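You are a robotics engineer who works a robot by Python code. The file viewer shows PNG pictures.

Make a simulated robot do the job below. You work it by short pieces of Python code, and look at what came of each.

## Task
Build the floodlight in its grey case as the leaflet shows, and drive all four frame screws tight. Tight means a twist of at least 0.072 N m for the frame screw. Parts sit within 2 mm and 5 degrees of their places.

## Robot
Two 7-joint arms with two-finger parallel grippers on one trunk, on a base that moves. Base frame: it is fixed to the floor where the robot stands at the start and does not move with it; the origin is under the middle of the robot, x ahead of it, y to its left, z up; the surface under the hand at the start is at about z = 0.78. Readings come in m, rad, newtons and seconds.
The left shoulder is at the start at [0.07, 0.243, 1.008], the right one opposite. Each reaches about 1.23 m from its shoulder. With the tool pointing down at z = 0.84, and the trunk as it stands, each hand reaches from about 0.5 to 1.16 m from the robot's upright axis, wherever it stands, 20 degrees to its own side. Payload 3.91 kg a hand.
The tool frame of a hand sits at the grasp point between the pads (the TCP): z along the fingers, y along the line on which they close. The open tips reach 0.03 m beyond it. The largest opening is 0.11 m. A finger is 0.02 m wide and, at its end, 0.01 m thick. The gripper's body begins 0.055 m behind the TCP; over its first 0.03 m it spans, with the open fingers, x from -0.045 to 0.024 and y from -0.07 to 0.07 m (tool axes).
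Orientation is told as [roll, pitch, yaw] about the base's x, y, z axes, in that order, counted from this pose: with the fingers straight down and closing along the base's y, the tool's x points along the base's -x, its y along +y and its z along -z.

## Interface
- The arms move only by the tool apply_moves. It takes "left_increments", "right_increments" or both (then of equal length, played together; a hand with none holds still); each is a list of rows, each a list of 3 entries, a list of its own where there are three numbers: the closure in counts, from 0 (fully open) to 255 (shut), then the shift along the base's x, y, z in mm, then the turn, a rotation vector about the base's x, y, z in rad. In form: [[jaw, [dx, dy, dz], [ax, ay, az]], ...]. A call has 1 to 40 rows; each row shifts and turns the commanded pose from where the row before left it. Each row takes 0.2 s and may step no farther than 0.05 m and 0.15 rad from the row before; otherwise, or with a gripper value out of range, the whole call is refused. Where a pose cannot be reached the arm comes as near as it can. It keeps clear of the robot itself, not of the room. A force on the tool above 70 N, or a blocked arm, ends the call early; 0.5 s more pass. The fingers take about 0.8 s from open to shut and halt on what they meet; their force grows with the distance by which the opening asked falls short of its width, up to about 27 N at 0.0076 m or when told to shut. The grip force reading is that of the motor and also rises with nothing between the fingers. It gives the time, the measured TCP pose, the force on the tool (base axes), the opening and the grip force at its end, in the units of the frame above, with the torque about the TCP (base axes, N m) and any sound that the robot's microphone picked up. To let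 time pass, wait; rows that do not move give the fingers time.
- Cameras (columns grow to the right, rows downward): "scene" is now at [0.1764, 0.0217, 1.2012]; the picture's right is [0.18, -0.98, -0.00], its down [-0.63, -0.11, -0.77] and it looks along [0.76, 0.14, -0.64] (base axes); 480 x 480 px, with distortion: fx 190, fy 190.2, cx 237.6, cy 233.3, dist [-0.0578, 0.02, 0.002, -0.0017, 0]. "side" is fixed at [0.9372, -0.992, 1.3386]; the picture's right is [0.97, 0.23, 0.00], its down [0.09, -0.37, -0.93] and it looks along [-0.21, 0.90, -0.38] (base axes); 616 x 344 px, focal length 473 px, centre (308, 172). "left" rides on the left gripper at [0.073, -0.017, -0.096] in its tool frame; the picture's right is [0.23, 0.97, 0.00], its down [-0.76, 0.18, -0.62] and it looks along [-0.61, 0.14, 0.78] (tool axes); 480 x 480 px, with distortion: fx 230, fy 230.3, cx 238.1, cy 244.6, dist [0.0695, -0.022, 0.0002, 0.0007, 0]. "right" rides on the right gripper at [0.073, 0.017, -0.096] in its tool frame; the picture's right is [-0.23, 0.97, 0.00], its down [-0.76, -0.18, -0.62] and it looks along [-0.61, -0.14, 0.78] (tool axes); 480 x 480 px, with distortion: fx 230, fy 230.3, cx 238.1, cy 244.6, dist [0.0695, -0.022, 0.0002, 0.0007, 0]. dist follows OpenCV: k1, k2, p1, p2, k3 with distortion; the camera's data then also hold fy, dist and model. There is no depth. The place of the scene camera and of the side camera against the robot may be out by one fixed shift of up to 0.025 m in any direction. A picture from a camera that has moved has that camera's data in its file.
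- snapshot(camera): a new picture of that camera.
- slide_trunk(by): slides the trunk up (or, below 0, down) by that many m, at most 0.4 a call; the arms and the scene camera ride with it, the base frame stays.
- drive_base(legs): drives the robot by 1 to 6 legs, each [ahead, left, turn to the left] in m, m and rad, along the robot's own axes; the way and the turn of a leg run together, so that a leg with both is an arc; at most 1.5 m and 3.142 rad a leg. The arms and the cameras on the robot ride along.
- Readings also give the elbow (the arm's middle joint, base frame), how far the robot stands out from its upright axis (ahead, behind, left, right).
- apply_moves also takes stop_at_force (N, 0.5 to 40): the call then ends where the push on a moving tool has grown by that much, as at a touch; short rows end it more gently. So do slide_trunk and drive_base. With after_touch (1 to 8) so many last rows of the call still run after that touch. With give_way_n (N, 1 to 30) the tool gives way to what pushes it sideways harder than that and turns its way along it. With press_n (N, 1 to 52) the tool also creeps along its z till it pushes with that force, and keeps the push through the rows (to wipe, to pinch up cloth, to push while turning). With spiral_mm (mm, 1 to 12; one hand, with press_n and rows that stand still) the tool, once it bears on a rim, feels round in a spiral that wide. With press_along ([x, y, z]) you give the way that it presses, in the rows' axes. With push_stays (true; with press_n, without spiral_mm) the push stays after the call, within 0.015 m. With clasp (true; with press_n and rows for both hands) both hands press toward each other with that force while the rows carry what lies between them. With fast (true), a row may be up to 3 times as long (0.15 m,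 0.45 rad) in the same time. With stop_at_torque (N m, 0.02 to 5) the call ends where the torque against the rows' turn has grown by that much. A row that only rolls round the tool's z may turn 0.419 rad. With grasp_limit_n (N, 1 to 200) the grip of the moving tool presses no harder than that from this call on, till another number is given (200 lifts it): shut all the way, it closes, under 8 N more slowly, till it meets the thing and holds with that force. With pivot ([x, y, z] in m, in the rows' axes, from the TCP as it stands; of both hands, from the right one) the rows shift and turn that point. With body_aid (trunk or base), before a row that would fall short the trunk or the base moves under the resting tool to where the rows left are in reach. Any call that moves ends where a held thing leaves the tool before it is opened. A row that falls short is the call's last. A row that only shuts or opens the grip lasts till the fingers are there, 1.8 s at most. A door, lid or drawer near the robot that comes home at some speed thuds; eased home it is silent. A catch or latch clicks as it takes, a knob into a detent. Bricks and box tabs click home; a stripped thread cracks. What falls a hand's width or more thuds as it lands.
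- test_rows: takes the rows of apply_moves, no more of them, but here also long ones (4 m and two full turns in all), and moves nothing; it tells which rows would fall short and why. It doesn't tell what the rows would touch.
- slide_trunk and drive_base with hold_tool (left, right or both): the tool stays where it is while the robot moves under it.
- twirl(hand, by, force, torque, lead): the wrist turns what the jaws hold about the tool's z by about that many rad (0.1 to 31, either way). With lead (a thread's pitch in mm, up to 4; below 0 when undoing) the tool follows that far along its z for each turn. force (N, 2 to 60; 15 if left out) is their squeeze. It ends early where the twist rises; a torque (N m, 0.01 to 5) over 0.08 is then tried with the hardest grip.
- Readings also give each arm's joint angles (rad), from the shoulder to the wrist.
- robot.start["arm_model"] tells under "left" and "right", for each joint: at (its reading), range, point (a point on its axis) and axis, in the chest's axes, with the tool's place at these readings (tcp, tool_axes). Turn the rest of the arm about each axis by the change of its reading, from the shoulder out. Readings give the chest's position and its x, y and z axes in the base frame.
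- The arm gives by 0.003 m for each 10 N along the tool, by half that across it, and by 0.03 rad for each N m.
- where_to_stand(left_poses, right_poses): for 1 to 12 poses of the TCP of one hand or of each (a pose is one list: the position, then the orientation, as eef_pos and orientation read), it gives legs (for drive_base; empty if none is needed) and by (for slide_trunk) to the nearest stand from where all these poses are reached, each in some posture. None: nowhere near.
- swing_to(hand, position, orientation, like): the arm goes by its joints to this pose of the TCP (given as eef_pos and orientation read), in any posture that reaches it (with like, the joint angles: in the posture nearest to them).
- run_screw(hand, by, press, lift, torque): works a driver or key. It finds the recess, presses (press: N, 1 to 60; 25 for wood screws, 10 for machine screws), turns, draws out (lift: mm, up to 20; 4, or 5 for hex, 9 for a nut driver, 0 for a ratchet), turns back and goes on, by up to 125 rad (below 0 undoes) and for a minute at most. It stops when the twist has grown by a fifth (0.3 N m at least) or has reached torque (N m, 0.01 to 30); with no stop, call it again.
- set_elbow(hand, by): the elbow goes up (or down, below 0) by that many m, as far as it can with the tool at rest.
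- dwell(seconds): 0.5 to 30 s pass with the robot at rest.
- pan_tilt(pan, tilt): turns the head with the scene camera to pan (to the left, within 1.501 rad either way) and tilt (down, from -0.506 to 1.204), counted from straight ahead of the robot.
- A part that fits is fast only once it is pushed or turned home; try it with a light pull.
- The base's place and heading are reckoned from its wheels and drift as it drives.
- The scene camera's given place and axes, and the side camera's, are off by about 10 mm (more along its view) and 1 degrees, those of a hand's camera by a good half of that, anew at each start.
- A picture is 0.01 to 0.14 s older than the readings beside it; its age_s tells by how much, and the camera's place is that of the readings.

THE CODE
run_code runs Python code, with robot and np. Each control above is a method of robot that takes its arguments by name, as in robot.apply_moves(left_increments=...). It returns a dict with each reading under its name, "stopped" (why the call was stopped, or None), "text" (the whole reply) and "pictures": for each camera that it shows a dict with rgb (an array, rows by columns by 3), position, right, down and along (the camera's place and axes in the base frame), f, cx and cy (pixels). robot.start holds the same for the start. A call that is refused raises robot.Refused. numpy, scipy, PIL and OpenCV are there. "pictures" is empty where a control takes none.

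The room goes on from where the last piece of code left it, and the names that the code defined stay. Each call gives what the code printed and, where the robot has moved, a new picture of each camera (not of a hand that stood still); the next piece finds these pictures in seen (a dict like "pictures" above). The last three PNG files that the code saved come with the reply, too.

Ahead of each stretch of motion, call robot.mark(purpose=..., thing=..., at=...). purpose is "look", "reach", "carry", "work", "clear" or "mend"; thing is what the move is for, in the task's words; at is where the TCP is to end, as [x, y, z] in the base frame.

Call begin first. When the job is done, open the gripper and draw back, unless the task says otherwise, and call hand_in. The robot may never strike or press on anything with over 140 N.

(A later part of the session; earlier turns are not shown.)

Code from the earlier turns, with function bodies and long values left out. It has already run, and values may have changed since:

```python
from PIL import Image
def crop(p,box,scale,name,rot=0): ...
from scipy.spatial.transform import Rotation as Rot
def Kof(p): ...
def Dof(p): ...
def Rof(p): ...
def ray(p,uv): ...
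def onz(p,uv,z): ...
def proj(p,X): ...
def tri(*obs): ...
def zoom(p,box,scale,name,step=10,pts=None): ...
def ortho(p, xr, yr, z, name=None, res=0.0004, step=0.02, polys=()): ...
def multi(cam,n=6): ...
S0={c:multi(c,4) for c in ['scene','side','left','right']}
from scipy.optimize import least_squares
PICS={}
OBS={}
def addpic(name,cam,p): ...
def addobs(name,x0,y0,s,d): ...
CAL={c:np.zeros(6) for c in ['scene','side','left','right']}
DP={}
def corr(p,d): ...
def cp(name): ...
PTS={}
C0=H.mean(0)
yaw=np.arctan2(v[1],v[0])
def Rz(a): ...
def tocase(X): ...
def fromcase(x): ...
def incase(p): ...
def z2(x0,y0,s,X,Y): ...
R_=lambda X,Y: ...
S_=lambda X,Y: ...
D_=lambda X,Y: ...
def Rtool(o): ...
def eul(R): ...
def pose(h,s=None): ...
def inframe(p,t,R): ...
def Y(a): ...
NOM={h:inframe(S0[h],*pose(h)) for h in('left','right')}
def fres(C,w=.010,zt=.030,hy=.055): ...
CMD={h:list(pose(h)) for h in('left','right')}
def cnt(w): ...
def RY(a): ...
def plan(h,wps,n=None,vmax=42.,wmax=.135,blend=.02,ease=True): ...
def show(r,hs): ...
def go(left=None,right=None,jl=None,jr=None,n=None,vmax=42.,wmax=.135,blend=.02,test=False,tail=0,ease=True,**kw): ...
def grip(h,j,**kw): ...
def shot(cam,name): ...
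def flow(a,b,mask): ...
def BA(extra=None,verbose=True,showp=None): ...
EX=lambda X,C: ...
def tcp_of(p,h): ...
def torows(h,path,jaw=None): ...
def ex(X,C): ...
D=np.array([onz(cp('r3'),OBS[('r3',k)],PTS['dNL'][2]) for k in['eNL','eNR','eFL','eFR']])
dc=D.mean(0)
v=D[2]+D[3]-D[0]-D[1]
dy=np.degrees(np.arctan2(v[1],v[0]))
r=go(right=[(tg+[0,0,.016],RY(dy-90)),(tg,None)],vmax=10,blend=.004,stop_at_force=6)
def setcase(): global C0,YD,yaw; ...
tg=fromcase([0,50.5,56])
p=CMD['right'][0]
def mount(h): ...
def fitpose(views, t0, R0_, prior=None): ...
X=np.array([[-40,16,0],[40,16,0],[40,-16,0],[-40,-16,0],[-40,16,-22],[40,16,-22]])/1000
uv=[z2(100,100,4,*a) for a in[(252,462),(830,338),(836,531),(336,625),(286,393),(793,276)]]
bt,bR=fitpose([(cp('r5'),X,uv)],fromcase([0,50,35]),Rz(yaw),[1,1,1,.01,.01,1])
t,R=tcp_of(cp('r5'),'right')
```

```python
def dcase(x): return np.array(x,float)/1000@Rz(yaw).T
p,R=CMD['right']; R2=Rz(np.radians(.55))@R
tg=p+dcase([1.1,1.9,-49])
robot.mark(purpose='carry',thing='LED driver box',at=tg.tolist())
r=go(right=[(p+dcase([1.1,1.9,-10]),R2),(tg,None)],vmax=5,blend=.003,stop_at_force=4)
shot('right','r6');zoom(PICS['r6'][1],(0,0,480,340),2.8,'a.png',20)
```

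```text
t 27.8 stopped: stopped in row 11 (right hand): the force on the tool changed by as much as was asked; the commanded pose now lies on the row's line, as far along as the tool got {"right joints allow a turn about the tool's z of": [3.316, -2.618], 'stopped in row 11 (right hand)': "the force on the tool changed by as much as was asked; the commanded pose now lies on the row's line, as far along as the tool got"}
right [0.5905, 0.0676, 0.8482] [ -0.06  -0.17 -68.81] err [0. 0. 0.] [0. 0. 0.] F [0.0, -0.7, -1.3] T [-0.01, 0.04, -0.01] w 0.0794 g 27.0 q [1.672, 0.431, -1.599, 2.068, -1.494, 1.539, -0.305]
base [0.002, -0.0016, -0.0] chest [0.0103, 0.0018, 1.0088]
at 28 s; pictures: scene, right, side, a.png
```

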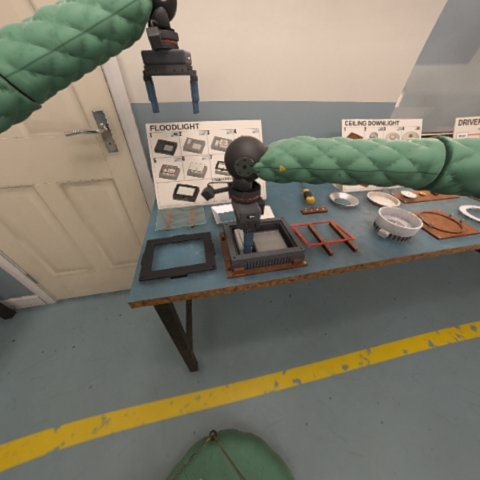

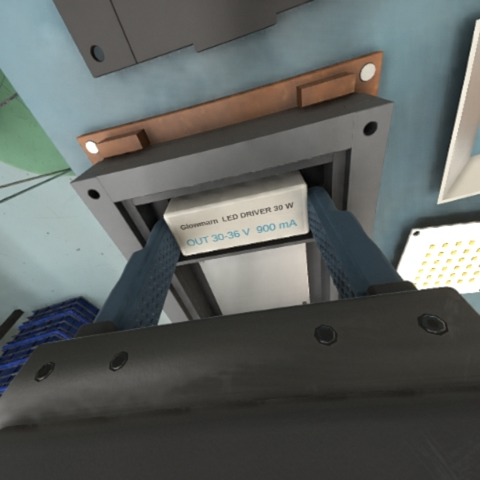

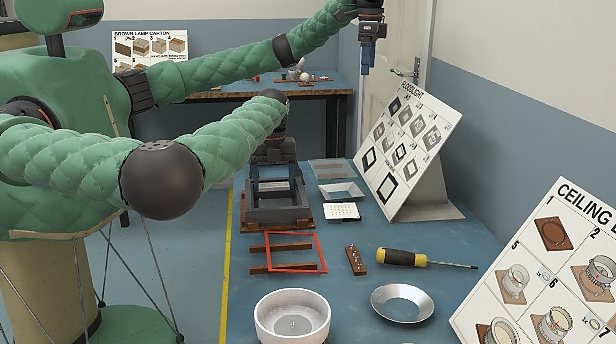

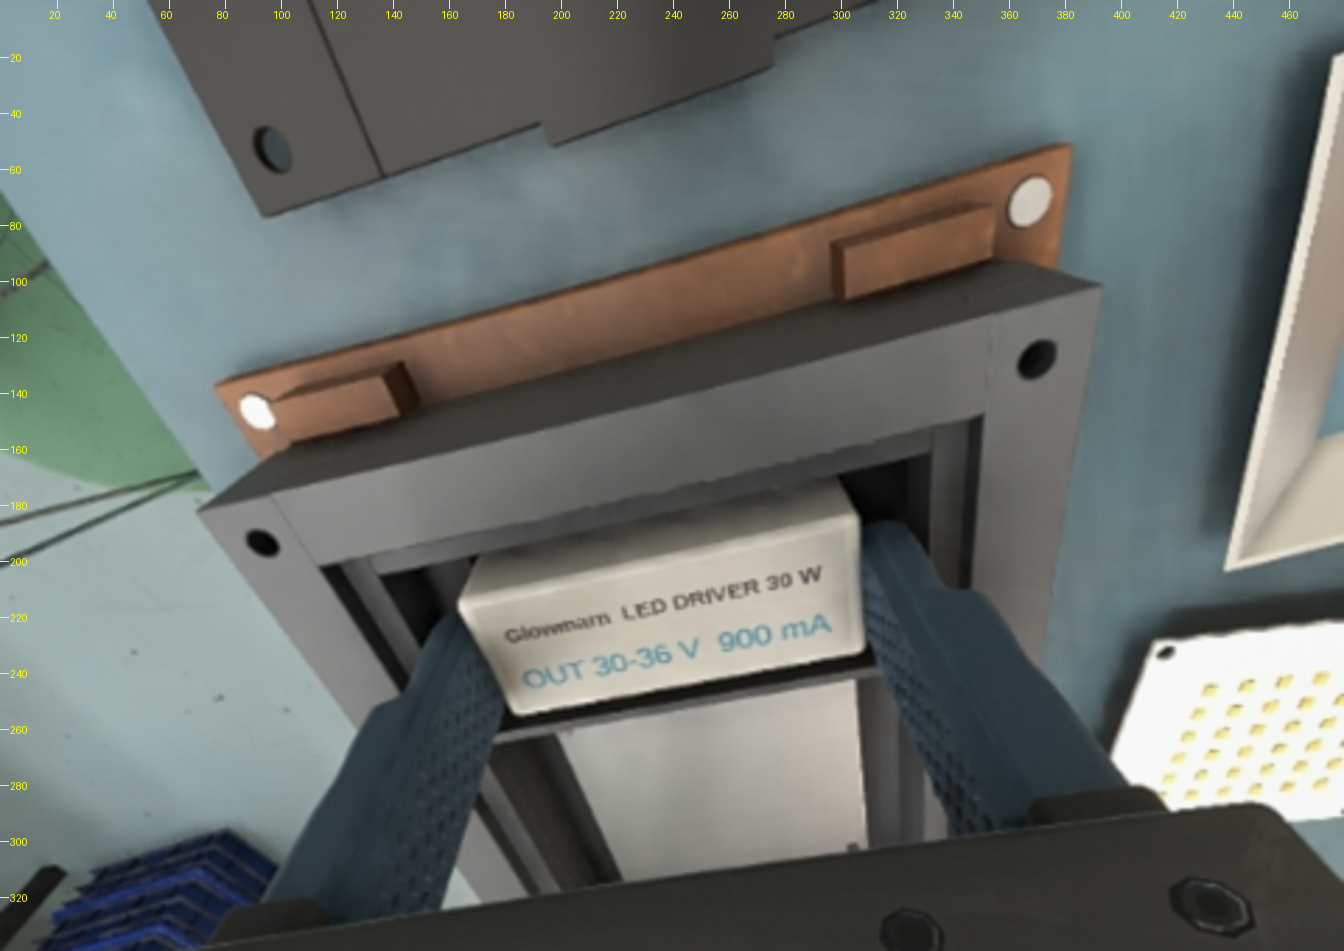

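```python
addobs('r6',0,0,2.8,dict(hNL=(262.5,543),hFL=(1036.5,358.5),jNL=(258,411.5),jFL=(1029.5,201.5),rNR=(1224,572),bNL=(1152,641),bhNL=(1165,652.5),cNL=(317,566),cFL=(985,414),iNL=(379,575),iFL=(931,453),fhNR=(272.5,149),fNR=(264,217)))
BA(EX,showp=('h',));setcase()
for k in sorted(PTS):
    if k[0] in 'hjpcif': print(k,np.round(tocase(PTS[k]),1))
BX,Buv=X,uv
bt,bR=fitpose([(cp('r6'),BX,Buv)],fromcase([0,50,0]),Rz(yaw),[1,1,1,.01,.01,1]); print(tocase(bt),Rot.from_matrix(Rz(-yaw)@bR).as_euler('xyz',degrees=True))
t,R=tcp_of(cp('r6'),'right'); print(tocase(t),np.degrees(eul(R)),(t-CMD['right'][0])*1000)
def gam(p,g=.5,k=1.):
    q=dict(p); q['rgb']=np.clip(255*(p['rgb']*k/255.)**g,0,255).astype('u1'); return q
def rect(cx,cy,a,b,z): return np.array([[cx-a,cy+b,z],[cx+a,cy+b,z],[cx+a,cy-b,z],[cx-a,cy-b,z]],float)
zoom(gam(S0['right'],1,2),(395,0,480,115),10,'a.png',10,pts=proj(cp('right0'),fromcase(np.r_[rect(0,50.5,41.5,17.5,-24),rect(0,50.5,54,23.5,-24),rect(0,50.5,54,23.5,-6.5)])))
zoom(gam(S0['scene'],1,2.2),(222,215,262,262),22,'b.png',10,pts=proj(cp('scene0'),fromcase(np.r_[rect(0,50.5,41.5,17.5,-24),rect(0,50.5,54,23.5,-24),rect(0,50.5,54,23.5,-6.5)])))
zoom(gam(PICS['r5'][1],1,2.5),(130,110,350,220),6,'c.png',10,pts=proj(cp('r5'),fromcase(np.r_[rect(0,50.5,41.5,17.5,-24),rect(0,50.5,54,23.5,-24),rect(0,50.5,54,23.5,-6.5)])))
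```

```text
left0 rms 0.20 [] [-0.8 -0.2  0.1  0.7 -1.1 -0.9]
r1 rms 0.10 [] [ 0.5  0.2  0.2 -1.9 -0.1 -0.1]
r2 rms 0.08 [] [-0.1 -0.1  0.2  0.   0.3 -0.5]
r3 rms 0.10 [] [ 0.6 -1.7 -0.1  1.5  0.9  0.3]
r5 rms 0.15 [] [ 0.4  0.4 -0.2 -1.4 -0.2  0.4]
r6 rms 0.15 [] [-0.3  0.3 -0.4  0.7 -0.7  0. ]
right0 rms 0.18 [] [-0.1 -0.5 -0.7  1.5  0.  -0.2]
scene0 rms 0.33 [('glFR', [-0.9, -1.0])] [ 0.   0.   0.  -0.1  0.2  0.1]
side0 rms 0.26 [] [ 0.   0.  -0.  -0.  -0.2 -0. ]
scene [13.3  8.4 43.7 -6.4 11.   5.2] +- [1.9 2.2 1.7 3.7 3.5 2.9]
side [  8.7  21.4 -12.8  -0.8  -9.1  -0.9] +- [2.7 2.5 2.7 2.8 3.  3.1]
left [-3.5 -0.2 12.2  1.8  0.5 -7.7] +- [0.4 0.4 0.4 2.9 2.7 2.1]
right [ 0.2 -3.3  4.4 -0.5 -2.8  0.7] +- [0.3 0.4 0.4 2.2 1.9 1.7]
hFL [639.9 124.6 827.4] [0.5 0.4 0.8]
hFR [702.5 -38.9 827.4] [0.6 0.6 0.8]
hNL [514.   76.3 827.4] [0.6 0.6 0.8]
hNR [577.  -86.8 827.4] [0.5 0.6 0.8]
case [0.6083 0.0188 0.8274] 20.99735606970251 0.13460581000079666 0.17497460829301353
cFL [60.2 81.1  0.5]
cFR [ 59.9 -81.6   0.1]
cNL [-60.3  81.2   0.4]
cNR [-60.8 -81.1   0.7]
fFL [ 87.9 325.9 -40.3]
fNR [-57.6 131.8 -40.3]
fhNR [-50.2 139.9 -40.3]
hFL [67.4 87.5 -0. ]
hFR [ 67.2 -87.6  -0. ]
hNL [-67.5  87.5   0. ]
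hNR [-67.1 -87.4   0. ]
iFL [54.3 74.1 -5.9]
iFR [ 54.1 -74.1  -6.7]
iNL [-52.4  75.3  -3.5]
iNR [-54.3 -73.9  -5.8]
jFL [ 81.9 101.4 -43.8]
jFR [  80.9 -101.3  -43.7]
jNL [-82.5 101.5 -43.9]
jNR [ -81.1 -101.3  -43.8]
pFR [ 41.9 -67.1 -24.1]
pNR [-42.5 -67.2 -24.4]
fit rms px 0.3479899304619233
[ 0.7511 51.0123 -1.7716] [ 0.14    0.8516 -0.1953]
[ 0.9739 51.2003 20.9183] [  0.036   -0.1049 -68.8749] [ 0.3761 -0.6429  0.1256]
at 28 s; pictures: a.png, b.png, c.png
```

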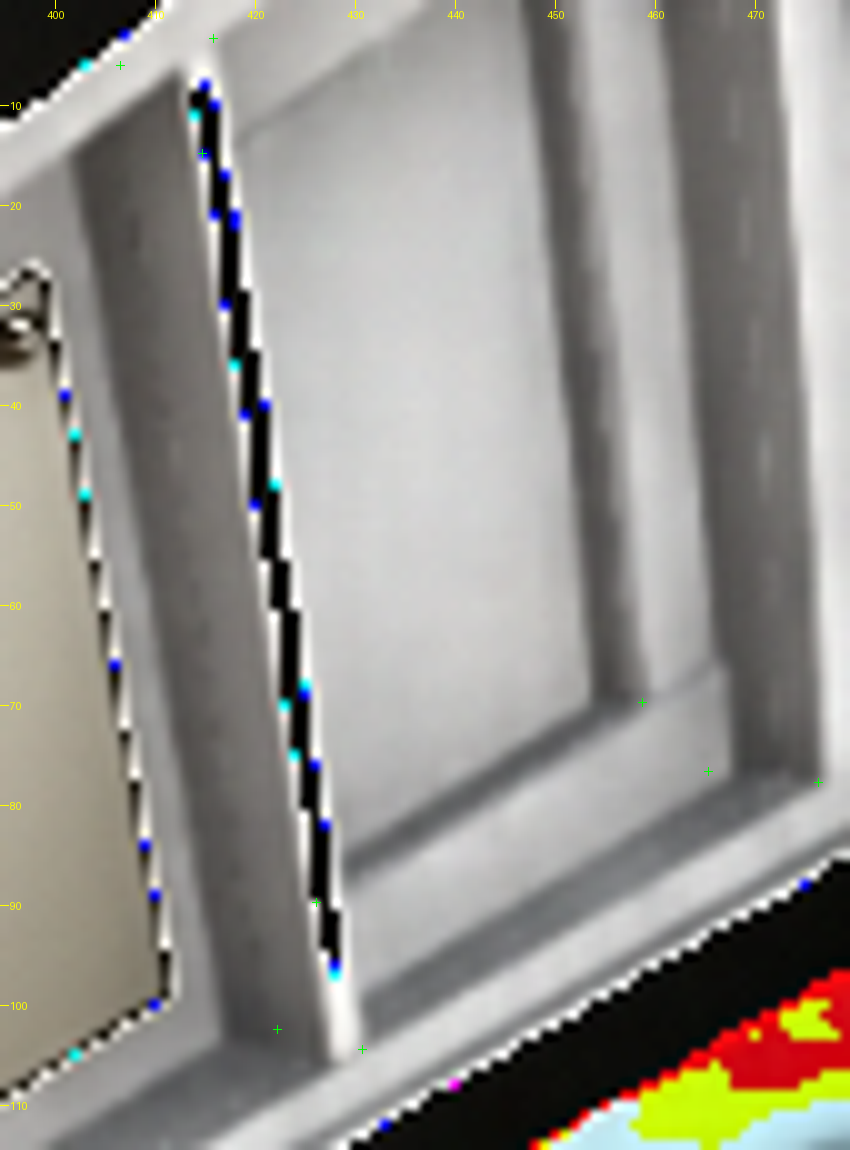

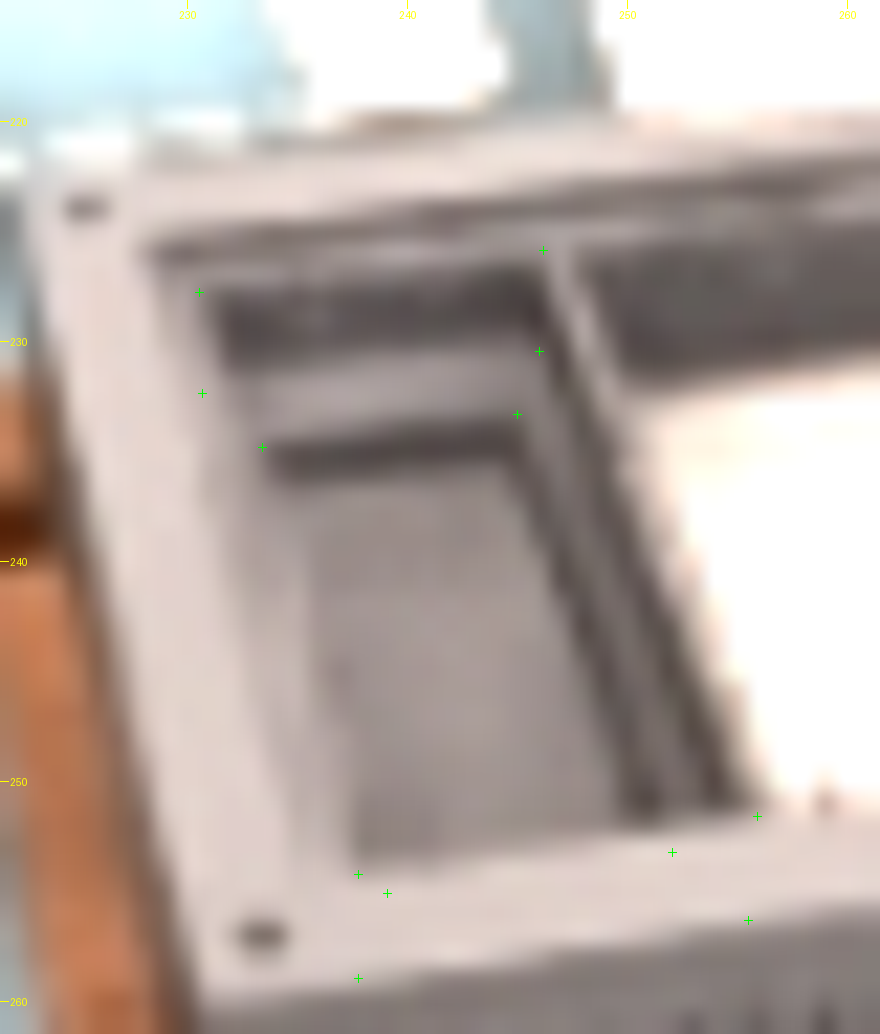

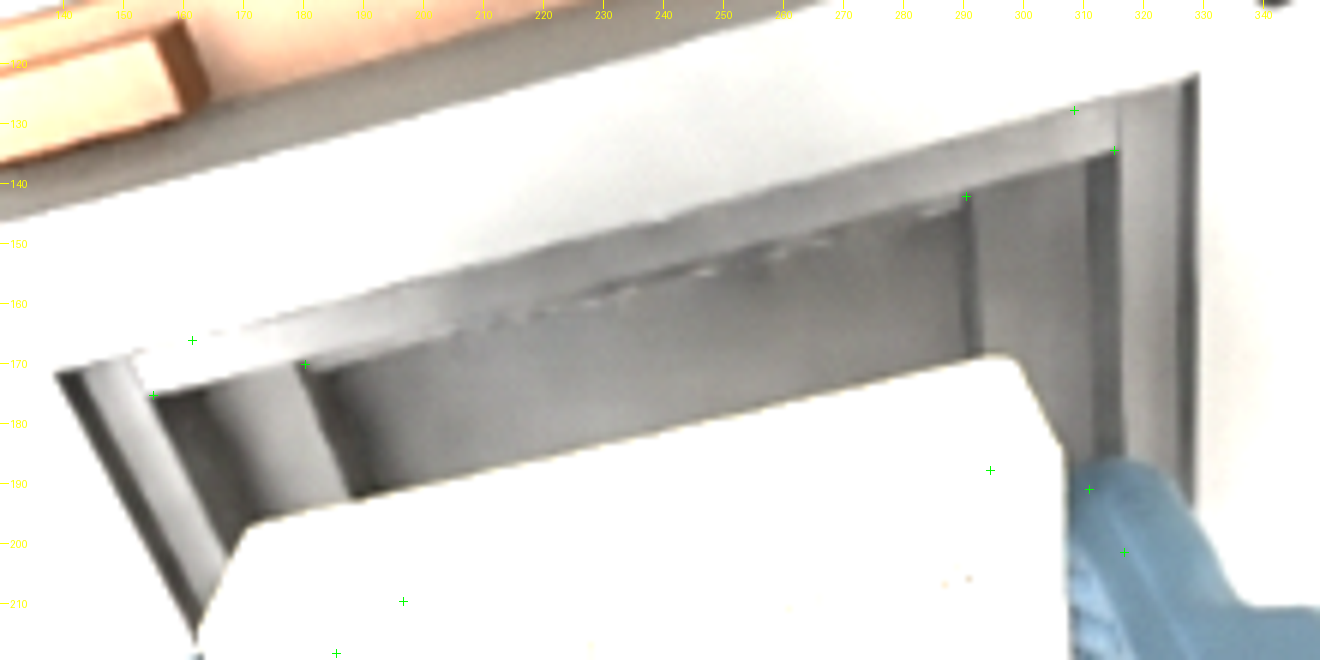

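```python
def gam(p,g=.5,k=1.):
    q=dict(p); q['rgb']=np.clip(255*(p['rgb'].astype(float)*k/255.)**g,0,255).astype('u1'); return q
for nm,pic,box,s,a in(('floorFL','right0',(395,0),10,(592,705)),('topFL','right0',(395,0),10,(648,703)),('outer','right0',(395,0),10,(735,777)),('nearedge','right0',(395,0),10,(330,76)),('faredge top','right0',(395,0),10,(500,797)),('faredge bot','right0',(395,0),10,(500,765)),
    ('s topFR','scene0',(222,215),22,(522,418)),('s botFR','scene0',(222,215),22,(507,461)),('s topFL','scene0',(222,215),22,(262,441)),('s botFL','scene0',(222,215),22,(280,484)),('s Rbot','scene0',(222,215),22,(620,790)),('s Rtop','scene0',(222,215),22,(662,790))):
    print(nm,[np.round(tocase(onz(cp(pic),z2(*box,s,*a),C0[2]+z/1000))[:2],1).tolist() for z in(-18,-20,-22,-24,-28,-30,-32)])
for a in((600,716),(600,727),(850,670),(850,681)): print(np.round(tocase(onz(cp('r6'),z2(0,0,2.8,*a),C0[2]-.006)),1))
```

```text
floorFL [[35.6, 59.6], [36.5, 60.7], [37.4, 61.9], [38.2, 63.0], [40.0, 65.3], [40.9, 66.4], [41.8, 67.5]]
topFL [[39.2, 65.1], [40.1, 66.2], [41.0, 67.4], [41.9, 68.5], [43.7, 70.9], [44.6, 72.0], [45.5, 73.2]]
outer [[53.5, 73.0], [54.5, 74.2], [55.5, 75.4], [56.5, 76.6], [58.4, 79.0], [59.4, 80.2], [60.4, 81.5]]
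nearedge [[-41.7, 42.3], [-41.2, 43.3], [-40.8, 44.4], [-40.3, 45.4], [-39.4, 47.5], [-38.9, 48.5], [-38.5, 49.5]]
faredge top [[39.6, 49.7], [40.5, 50.8], [41.4, 51.9], [42.3, 52.9], [44.1, 55.1], [45.0, 56.2], [45.9, 57.2]]
faredge bot [[36.0, 50.1], [36.9, 51.1], [37.7, 52.2], [38.6, 53.3], [40.4, 55.4], [41.3, 56.5], [42.2, 57.6]]
s topFR [[33.8, 34.3], [36.1, 33.8], [38.4, 33.2], [40.7, 32.6], [45.3, 31.4], [47.6, 30.8], [49.9, 30.2]]
s botFR [[25.7, 38.2], [27.9, 37.7], [30.2, 37.1], [32.5, 36.5], [37.0, 35.4], [39.2, 34.8], [41.5, 34.3]]
s topFL [[35.8, 69.0], [38.2, 68.6], [40.5, 68.2], [42.8, 67.8], [47.4, 67.0], [49.7, 66.6], [52.0, 66.2]]
s botFL [[26.9, 68.2], [29.2, 67.8], [31.4, 67.4], [33.7, 67.0], [38.2, 66.2], [40.5, 65.9], [42.7, 65.5]]
s Rbot [[-35.8, 38.3], [-33.9, 37.8], [-32.0, 37.2], [-30.1, 36.6], [-26.3, 35.5], [-24.3, 35.0], [-22.4, 34.4]]
s Rtop [[-36.8, 33.4], [-34.9, 32.8], [-33.0, 32.2], [-31.1, 31.6], [-27.3, 30.4], [-25.4, 29.8], [-23.5, 29.2]]
[-21.7  27.7  -6. ]
[-22.7  24.3  -6. ]
[37.8 28.2 -6. ]
[37.6 24.9 -6. ]
at 28 s; pictures: none, as the robot has not moved
```

```python
OBS.pop(('r6','iNL')); PTS.pop('iNL')
p,R=CMD['right']
tg=p+dcase([-.8,-.6,-9])
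robot.mark(purpose='carry',thing='LED driver box',at=tg.tolist())
r=go(right=[(p+dcase([-.8,-.6,0]),Rz(np.radians(.1))@R),(tg,None)],vmax=2,blend=.0005,stop_at_force=8)
shot('right','r7');zoom(PICS['r7'][1],(0,0,480,340),2.8,'a.png',20)
```

```text
t 29.4 stopped: None {"right joints allow a turn about the tool's z of": [3.316, -2.618]}
right [0.5901, 0.0655, 0.8409] [  0.11  -0.34 -68.7 ] err [ 0.1 -1.3  1.7] [-0.1  -0.22  0.02] F [1.5, -2.2, 0.6] T [-0.09, -0.04, -0.09] w 0.0794 g 26.8 q [1.665, 0.431, -1.607, 2.072, -1.51, 1.536, -0.305]
base [0.002, -0.0016, -0.0] chest [0.0102, 0.0015, 1.009]
at 29 s; pictures: scene, right, side, a.png
```

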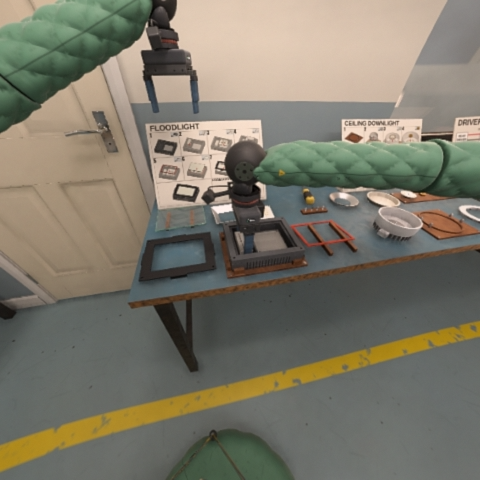

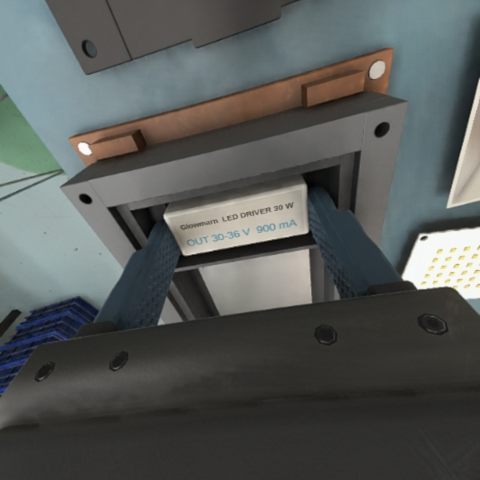

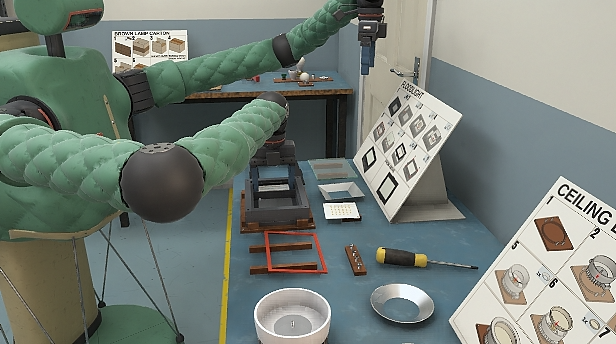

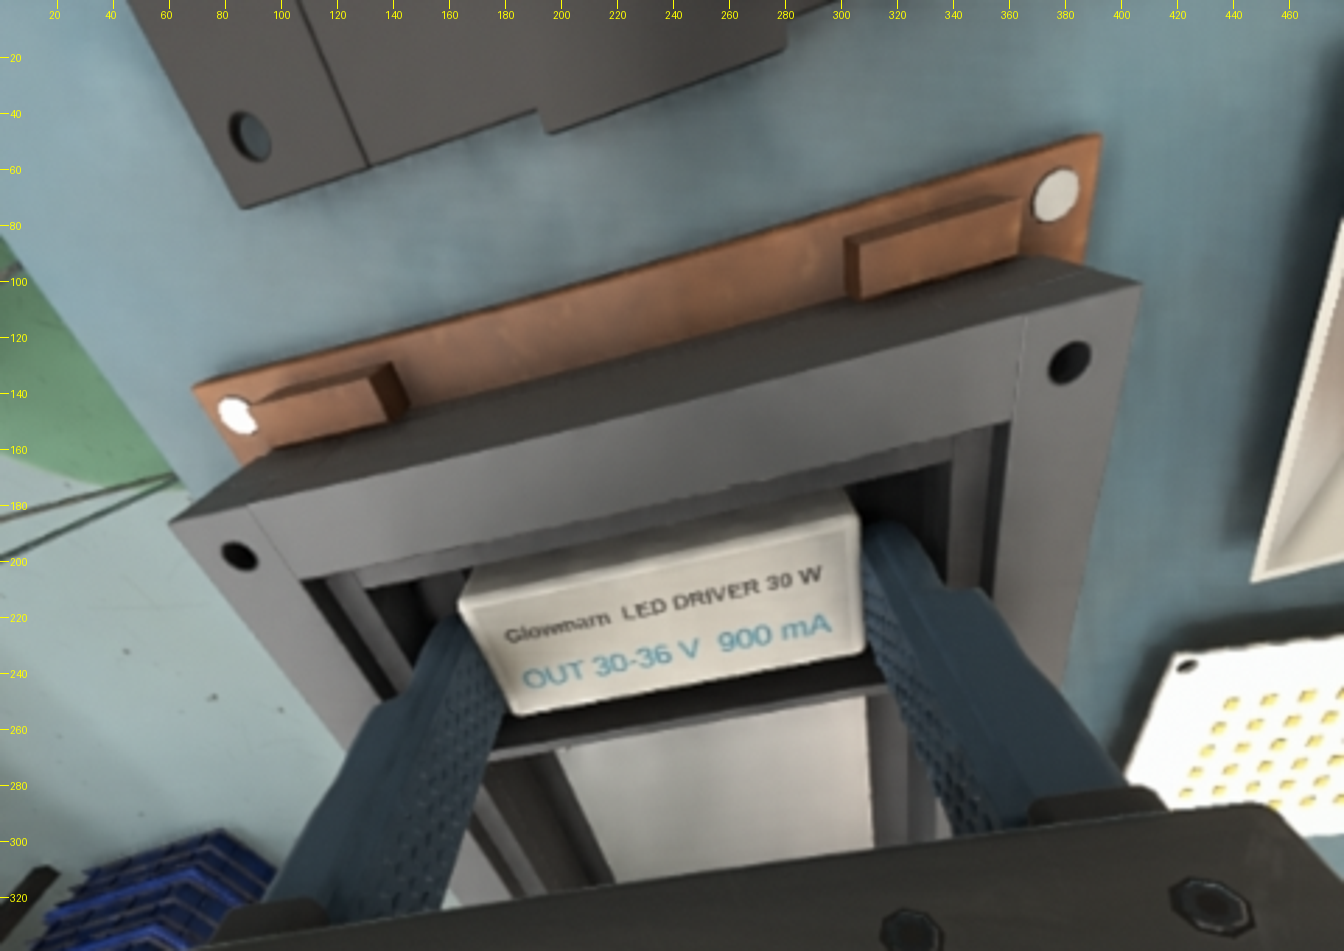

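```python
def pnp(name,sp=.001,sr=.002):
    c,p=PICS[name]; ks=[k for (n,k) in OBS if n==name and k in PTS]
    def f(d): return np.r_[((proj(corr(p,CAL[c]+d),[PTS[k] for k in ks])-np.array([OBS[(name,k)] for k in ks]))/.25).ravel(),d/np.array([sp]*3+[sr]*3)]
    s=least_squares(f,np.zeros(6),x_scale=.001,loss='soft_l1',f_scale=2); DP[name]=s.x
    print(name,'pnp',np.round(s.x*1000,1),dict(zip(ks,np.round(np.linalg.norm(s.fun[:-6].reshape(-1,2),axis=1)*.25,1).tolist())))
    return cp(name)
addobs('r7',0,0,2.8,dict(hNL=(239,556),hFL=(1069.5,362),jFL=(1056,194.5),rNR=(1250,583),bhNL=(1186.5,665.5),cNL=(298,580),cFL=(1010,422),fhNR=(250,136),fNR=(242,209)))
q=pnp('r7')
bt,bR=fitpose([(q,BX,Buv)],fromcase([0,50,0]),Rz(yaw),[1,1,1,.01,.01,1]); print(tocase(bt),Rot.from_matrix(Rz(-yaw)@bR).as_euler('xyz',degrees=True))
def quad(pre,P=None):
    D=np.array([PTS[pre+k] for k in['NL','NR','FL','FR']]) if P is None else np.array(P); v=D[2]+D[3]-D[0]-D[1]; u=D[0]+D[2]-D[1]-D[3]
    a=np.degrees(np.arctan2(v[1]-u[0],v[0]+u[1])); print(pre,D.mean(0),a,np.linalg.norm(v)*500,np.linalg.norm(u)*500); return D.mean(0),a
bc,by=quad('b'); quad('r');quad('g');quad('gl')
print(np.linalg.norm(PTS['bhNL']-PTS['bhFR'])/2**.5, (PTS['bhNL']+PTS['bhFR'])/2)
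assert tocase(bt)[2]<-7.3
p,R=CMD['right']
robot.mark(purpose='clear',thing='LED driver box',at=(p+[0,0,.045]).tolist())
grip('right',cnt(85))
go(right=[(p+[0,0,.04],None)],vmax=20)
shot('right','r8');zoom(gam(PICS['r8'][1],.8),(60,40,420,320),3.6,'a.png',20)
tg=bc+[0,0,.052]
robot.mark(purpose='reach',thing='LED board',at=tg.tolist())
go(right=[([.66,.05,.892],None),(tg+[-.005,0,.04],RY(by-90)),(tg,None)],vmax=35,jr=cnt(100))
shot('right','r9');zoom(PICS['r9'][1],(0,0,480,340),2.8,'b.png',20)
```

```text
r7 pnp [ 0.2  0.3 -1.2  1.3 -0.9 -0.8] {'hNL': 0.2, 'hFL': 0.3, 'jFL': 0.4, 'rNR': 0.3, 'bhNL': 0.3, 'cNL': 0.3, 'cFL': 0.4, 'fhNR': 0.2, 'fNR': 0.2}
fit rms px 0.3461645243425229
[-0.0641 49.8281 -9.6457] [ 0.0179  0.8285 -0.0632]
b [0.7748 0.0302 0.7919] 16.92588258753611 82.41884203875837 82.62261455194704
r [0.7528 0.147  0.7916] 26.929716429044728 106.3112930438508 96.79271392564263
g [ 0.7097 -0.1695  0.7857] 21.6349228520348 119.0464553933663 159.67101891838777
gl [0.6986 0.2973 0.794 ] 23.942234276276757 118.28115544173684 158.19028211536354
0.07477204602186237 [0.7749 0.0301 0.792 ]
t 30.2 stopped: None {'left_mean force': [-0.07, -0.03, -0.22], 'right_mean force': [0.61, -1.5, 1.39], "right joints allow a turn about the tool's z of": [3.316, -2.618]}
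right [0.5903, 0.0659, 0.8399] [  0.    -0.4  -68.58] err [ 0.3 -0.9  0.7] [-0.19 -0.14  0.13] F [-0.4, -0.8, 0.5] T [0.01, 0.02, -0.02] w 0.0853 g 0.1 q [1.663, 0.431, -1.607, 2.07, -1.508, 1.536, -0.307]
base [0.002, -0.0016, -0.0] chest [0.0101, 0.0017, 1.009]
t 31.4 stopped: None {"right joints allow a turn about the tool's z of": [3.316, -2.618]}
right [0.5894, 0.0668, 0.88] [  0.11  -0.4  -68.58] err [-0.6  0.   0.8] [-0.15 -0.24  0.13] F [-0.4, -0.2, -0.4] T [0.01, -0.01, -0.01] w 0.0853 g 0.2 q [1.702, 0.433, -1.566, 2.065, -1.452, 1.571, -0.311]
base [0.002, -0.0016, -0.0] chest [0.01, 0.0017, 1.009]
t 33.6 stopped: None {"right joints allow a turn about the tool's z of": [3.665, -2.269]}
right [0.7742, 0.0307, 0.8438] [  0.17   0.11 -72.77] err [-0.6  0.5 -0.1] [ 0.16 -0.13  0.31] F [0.9, 0.2, 0.0] T [0.02, 0.01, 0.02] w 0.1001 g 0.0 q [1.655, 0.433, -1.611, 1.695, -1.508, 1.548, -0.613]
base [0.002, -0.0016, -0.0] chest [0.0107, 0.0015, 1.0085]
at 34 s; pictures: scene, right, side, a.png, b.png
```

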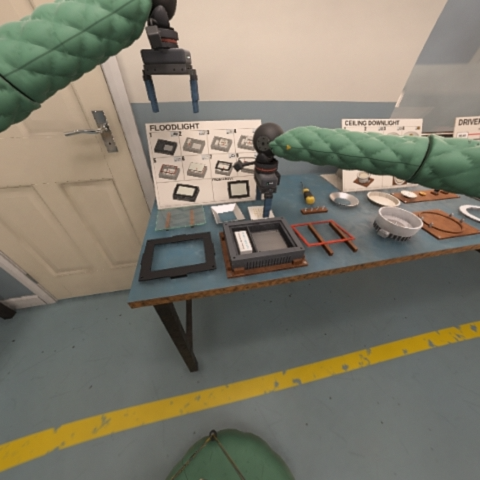

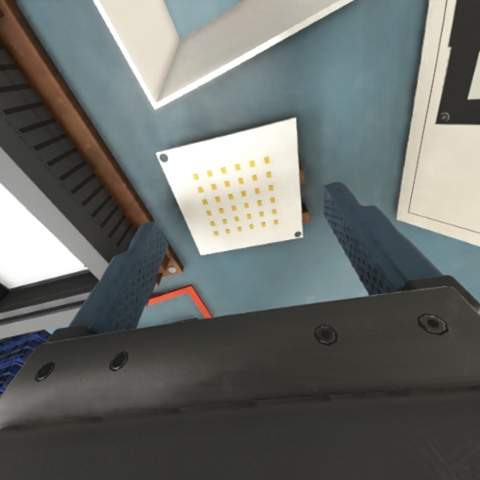

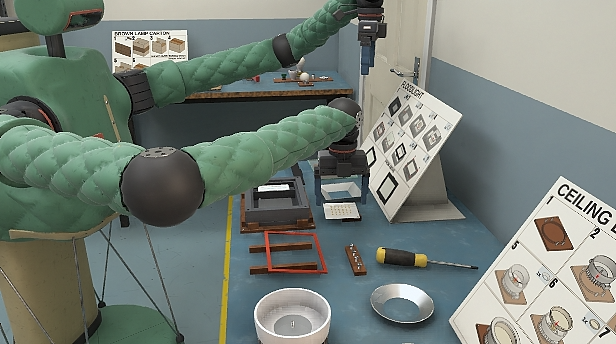

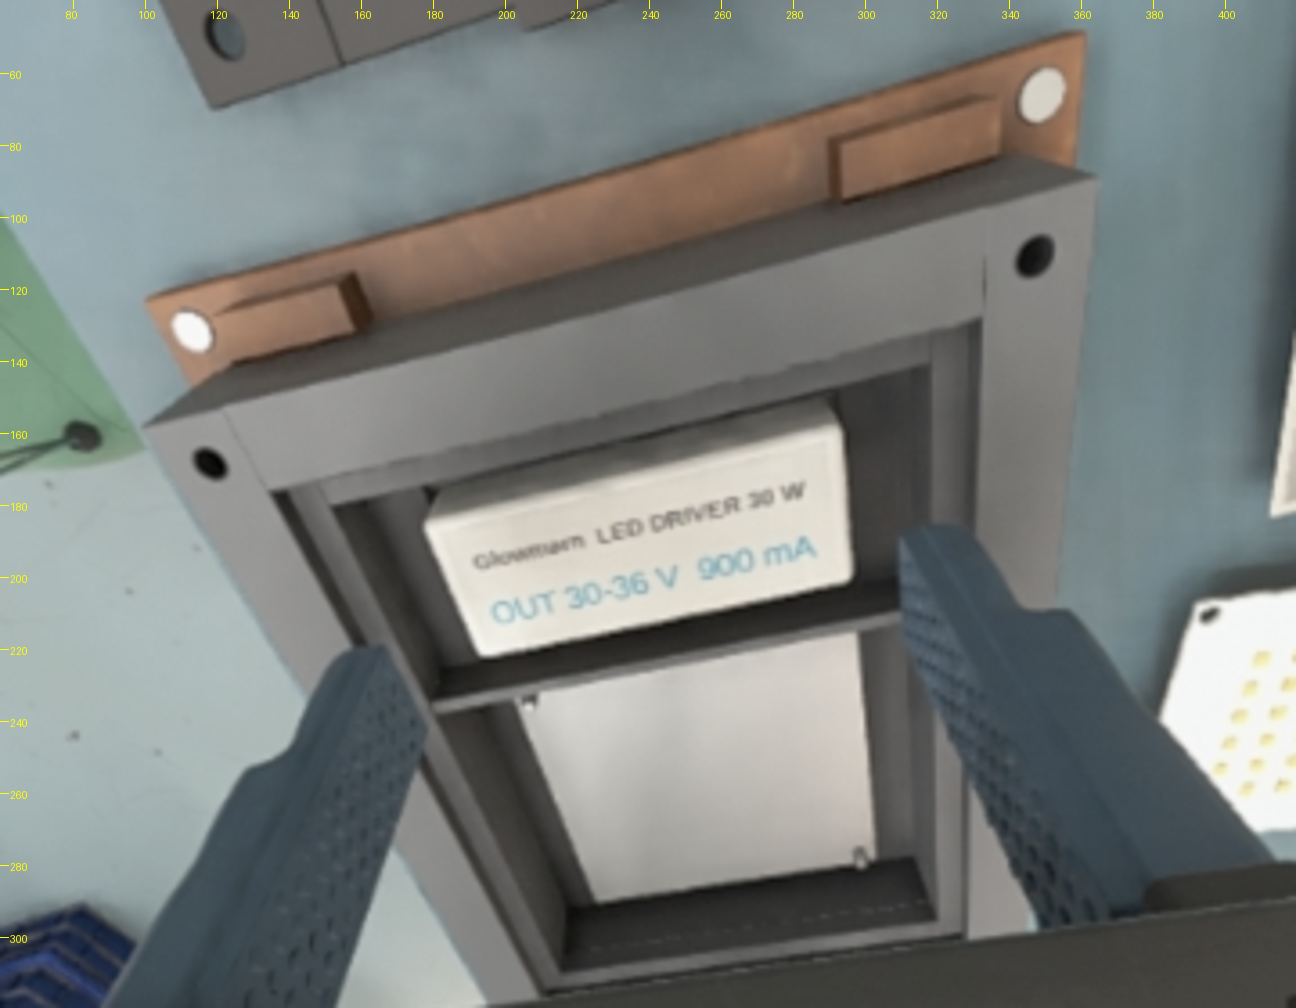

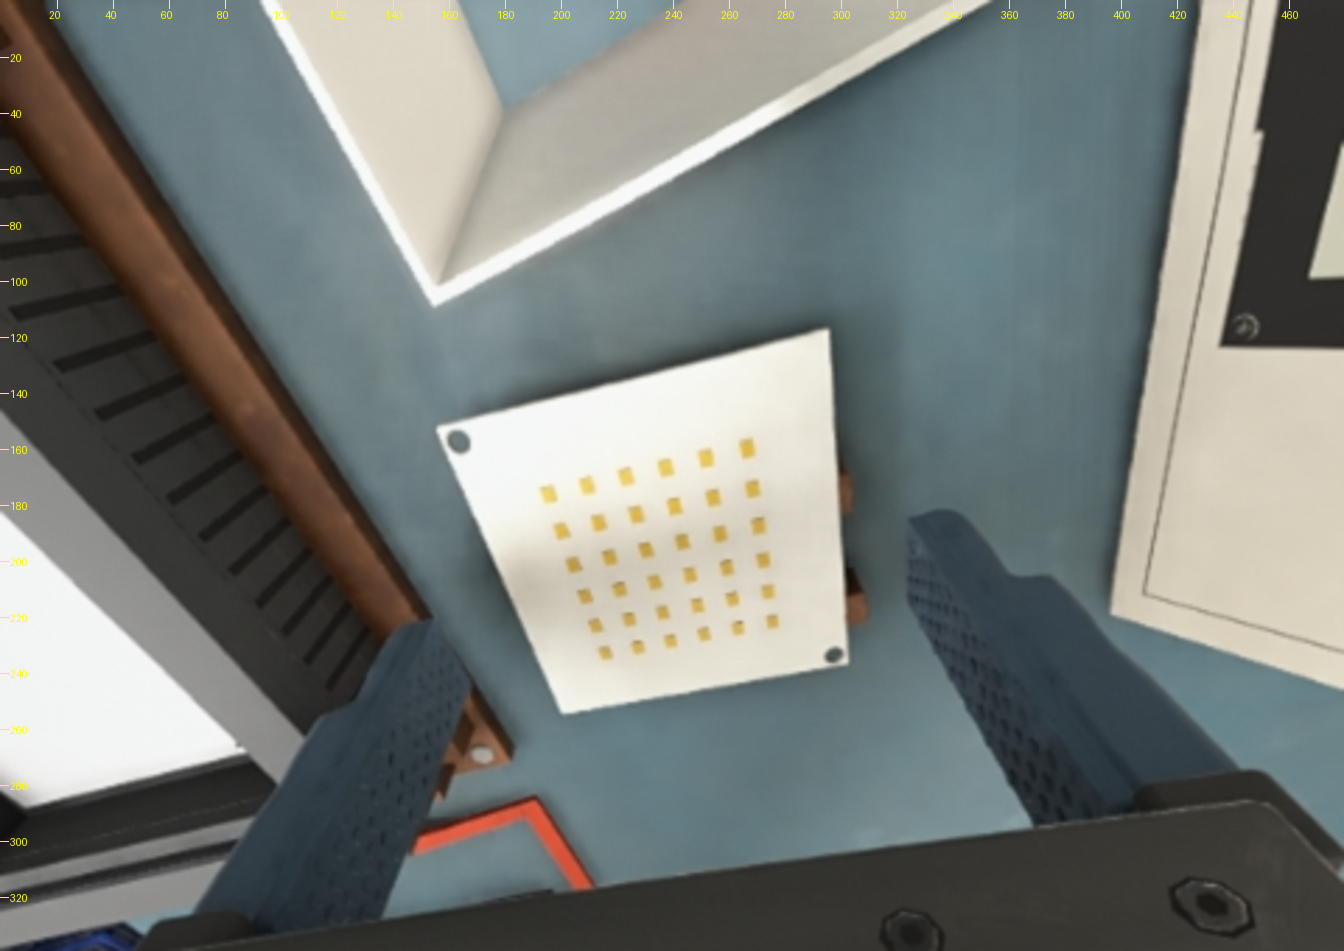

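```python
addobs('r9',0,0,2.8,dict(bNL=(437,427),bFL=(829,328),bFR=(848.5,663),bNR=(562,714),bhNL=(458.5,441.5),bhFR=(834,655),rNR=(433,307),lfR=(1111,613),jFR=(482,754),gFL=(537,797)))
addobs('r8',60,40,3.6,dict(hNL=(210.5,464),hFL=(1034.5,256),jNL=(192.5,331),jFL=(1041.5,95),rNR=(1270,518),bhNL=(1209,614.5),cNL=(270,491),cFL=(982,320),iFL=(931,365),fhNR=(225,34),fNR=(214,109),pFR=(876,862),pNR=(597,904),iFR=(938,918),iNR=(559,973),cNR=(541,996)))
OBS.pop(('r8','cNR'))
BA(EX,showp=('h',));setcase(); bc,by=quad('b')
for k in sorted(PTS):
    if k[0] in 'pci': print(k,np.round(tocase(PTS[k]),1))
t,R=tcp_of(cp('r9'),'right'); print(t,np.degrees(eul(R)),(t-CMD['right'][0])*1000)
ortho(inframe(cp('r9'),bc,Rz(np.radians(by))),(-.06,.06),(-.06,.06),-.002,'a.png',res=.00015,step=.01)
ortho(inframe(cp('r1'),bc,Rz(np.radians(by))),(0,.06),(-.06,.06),-.002,'b.png',res=.00015,step=.01)
ims=[]
for n in('right0','r5','r8'):
    for s in(-1,1):
        pp=proj(cp(n),fromcase([[37.5*s,-25-37.5*s,z] for z in(-24,-19)])); u,v=np.round(pp[0]).astype(int)
        zoom(PICS[n][1],(u-10,v-10,u+10,v+10),18,'t.png',100,pts=pp); ims.append(np.array(Image.open('t.png')))
import os; os.remove('t.png')
Image.fromarray(np.vstack([np.hstack(ims[0::2]),np.hstack(ims[1::2])])).save('c.png')
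```

```text
left0 rms 0.25 [] [-1.  -0.1  0.   0.8 -1.1 -1. ]
r1 rms 0.09 [] [ 0.4  0.5  0.  -1.8  0.1 -0.4]
r2 rms 0.08 [] [-0.2 -0.   0.1 -0.   0.5 -0.5]
r3 rms 0.09 [] [ 0.6 -1.5 -0.1  1.5  1.   0.2]
r5 rms 0.17 [] [ 0.3  0.4  0.3 -1.5  0.9  0.4]
r6 rms 0.18 [] [-0.4  0.2 -0.  -0.2  0.4  0.3]
r7 rms 0.12 [] [ 0.   0.3 -0.8  0.4  0.2 -0.4]
r8 rms 0.19 [] [ 0.2 -0.  -0.5  0.4 -2.8 -0.4]
r9 rms 0.18 [] [ 0.1 -0.9  0.4  0.4 -0.9  1.3]
right0 rms 0.18 [] [-0.2 -0.6 -0.6  1.3  0.2 -0.5]
scene0 rms 0.34 [('glFR', [-0.9, -1.0]), ('jNL', [-0.3, -0.9])] [ 0.   0.   0.  -0.1  0.2  0.1]
side0 rms 0.27 [] [ 0.   0.  -0.  -0.  -0.2 -0. ]
scene [13.6  8.  43.9 -7.  10.9  5.2] +- [1.8 2.1 1.7 3.6 3.4 2.8]
side [  9.   21.4 -12.6  -0.9  -9.3  -0.4] +- [2.6 2.4 2.6 2.8 2.9 3. ]
left [-3.7 -0.1 12.2  2.7  1.6 -8.2] +- [0.4 0.4 0.4 2.8 2.7 2.1]
right [ 0.3 -3.3  4.4 -0.4 -3.5  0.9] +- [0.3 0.3 0.4 1.9 1.7 1.5]
hFL [639.8 124.4 827.4] [0.4 0.4 0.7]
hFR [702.5 -39.1 827.4] [0.5 0.5 0.7]
hNL [514.1  76.1 827.4] [0.5 0.5 0.7]
hNR [577.  -87.  827.5] [0.5 0.6 0.7]
case [0.6083 0.0186 0.8274] 20.995569248928135 0.13443903464715085 0.17494900623626802
b [0.7748 0.0299 0.7917] 16.84578297578496 82.35299401979059 82.21880124322841
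cFL [60.3 80.8 -0.3]
cFR [ 59.9 -81.6  -0.1]
cNL [-60.2  81.1   0.2]
cNR [-60.7 -81.    0.5]
iFL [54.2 74.1 -6.1]
iFR [ 54.4 -74.   -7.1]
iNR [-54.3 -73.8  -6.1]
pFR [ 41.9 -67.  -24.3]
pNR [-42.3 -67.2 -24.5]
[0.7751 0.0293 0.8435] [  0.1707   0.1031 -72.7567] [ 0.292  -0.8261 -0.4079]
at 34 s; pictures: a.png, b.png, c.png
```

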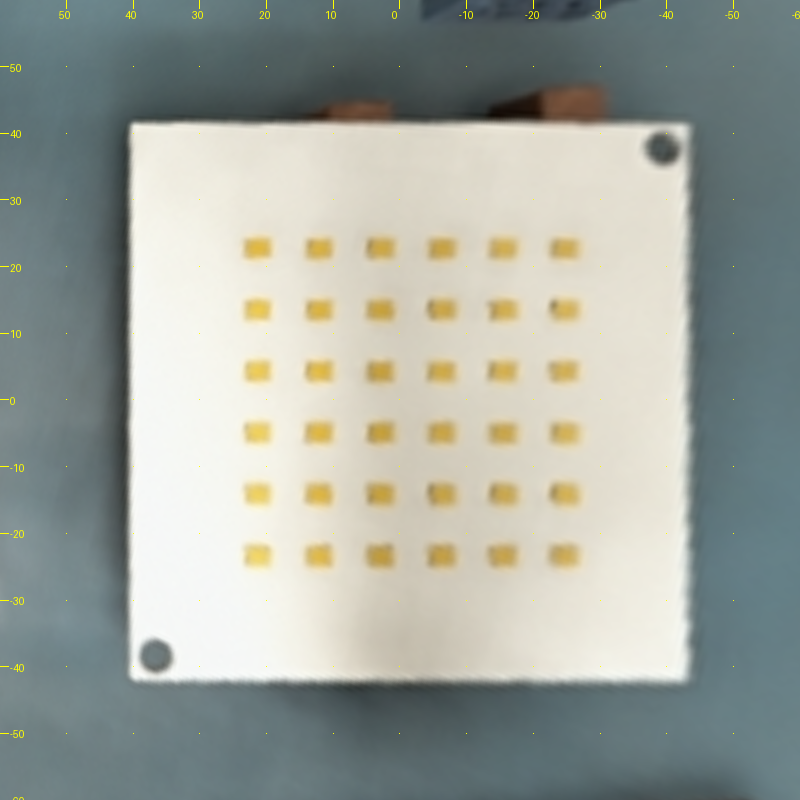

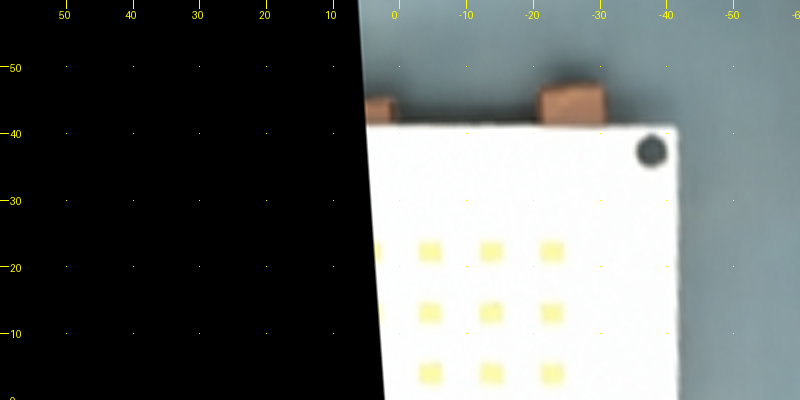

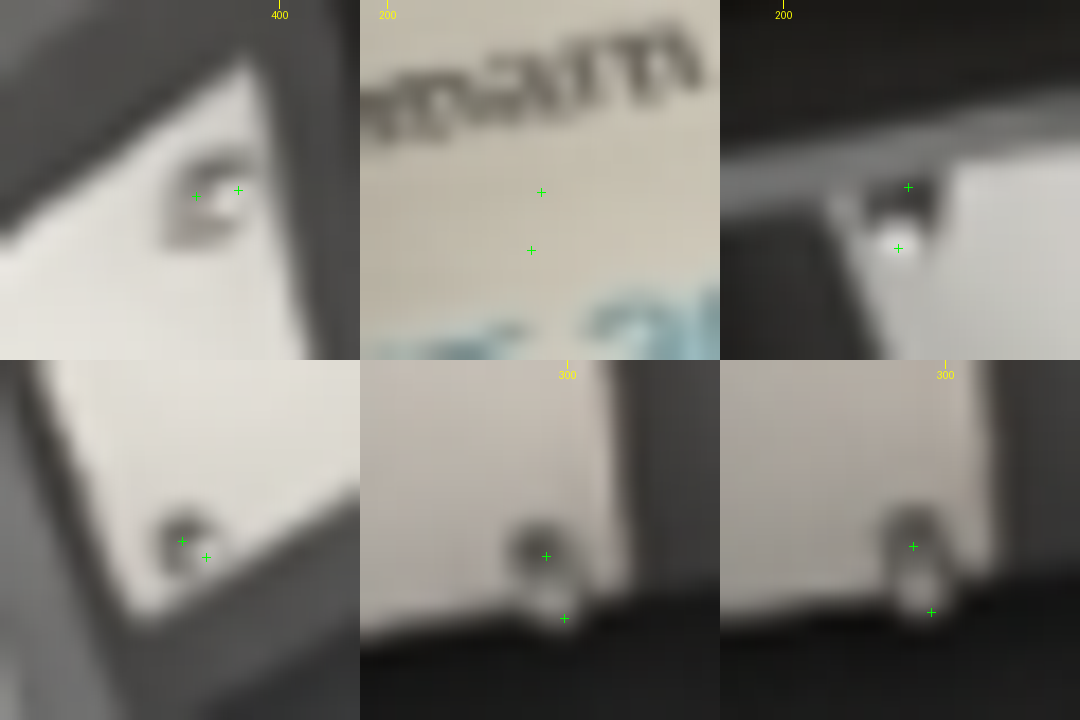

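```python
uv8=[z2(60,40,3.6,*a) for a in[(423,524),(841,428),(855,580),(480,660)]]
bt,bR=fitpose([(cp('r8'),BX[:4],uv8)],fromcase([0,50,0]),Rz(yaw),[1,1,1,.003,.003,1]); print(tocase(bt),Rot.from_matrix(Rz(-yaw)@bR).as_euler('xyz',degrees=True))
t2,R2=tcp_of(cp('r2'),'right'); print(t2,t2+R2@np.array([-.009,.022,.03]))
tg=bc+Rz(np.radians(by))@np.array([0,.0225,.0265])-(t-CMD['right'][0])*.7
robot.mark(purpose='reach',thing='LED board',at=tg.tolist())
r=go(right=[(tg+[0,0,.012],RY(by-90-.2)),(tg,None)],vmax=8,blend=.004,stop_at_force=6)
shot('right','r10');zoom(PICS['r10'][1],(0,0,480,340),2.8,'a.png',20,pts=proj(cp('r10'),[PTS[k] for k in['bNL','bNR','bFL','bFR','bhNL','bhFR','rNR']]))
```

```text
fit rms px 0.32631866161396955
[-0.2986 50.1848 -9.5804] [0.0567 0.0466 0.3362]
[ 0.8596 -0.0444  0.8299] [ 0.8836 -0.0393  0.8005]
t 35.8 stopped: None {"right joints allow a turn about the tool's z of": [3.491, -2.269]}
right [0.7676, 0.0526, 0.8181] [  0.06   0.06 -73.28] err [-0.5  0.6 -0.4] [ 0.07 -0.04  0.07] F [-0.8, -0.6, -0.2] T [0.03, -0.02, 0.04] w 0.1001 g 0.1 q [1.628, 0.4, -1.625, 1.691, -1.534, 1.525, -0.574]
base [0.002, -0.0016, -0.0] chest [0.0107, 0.0017, 1.0085]
at 36 s; pictures: scene, right, side, a.png
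```

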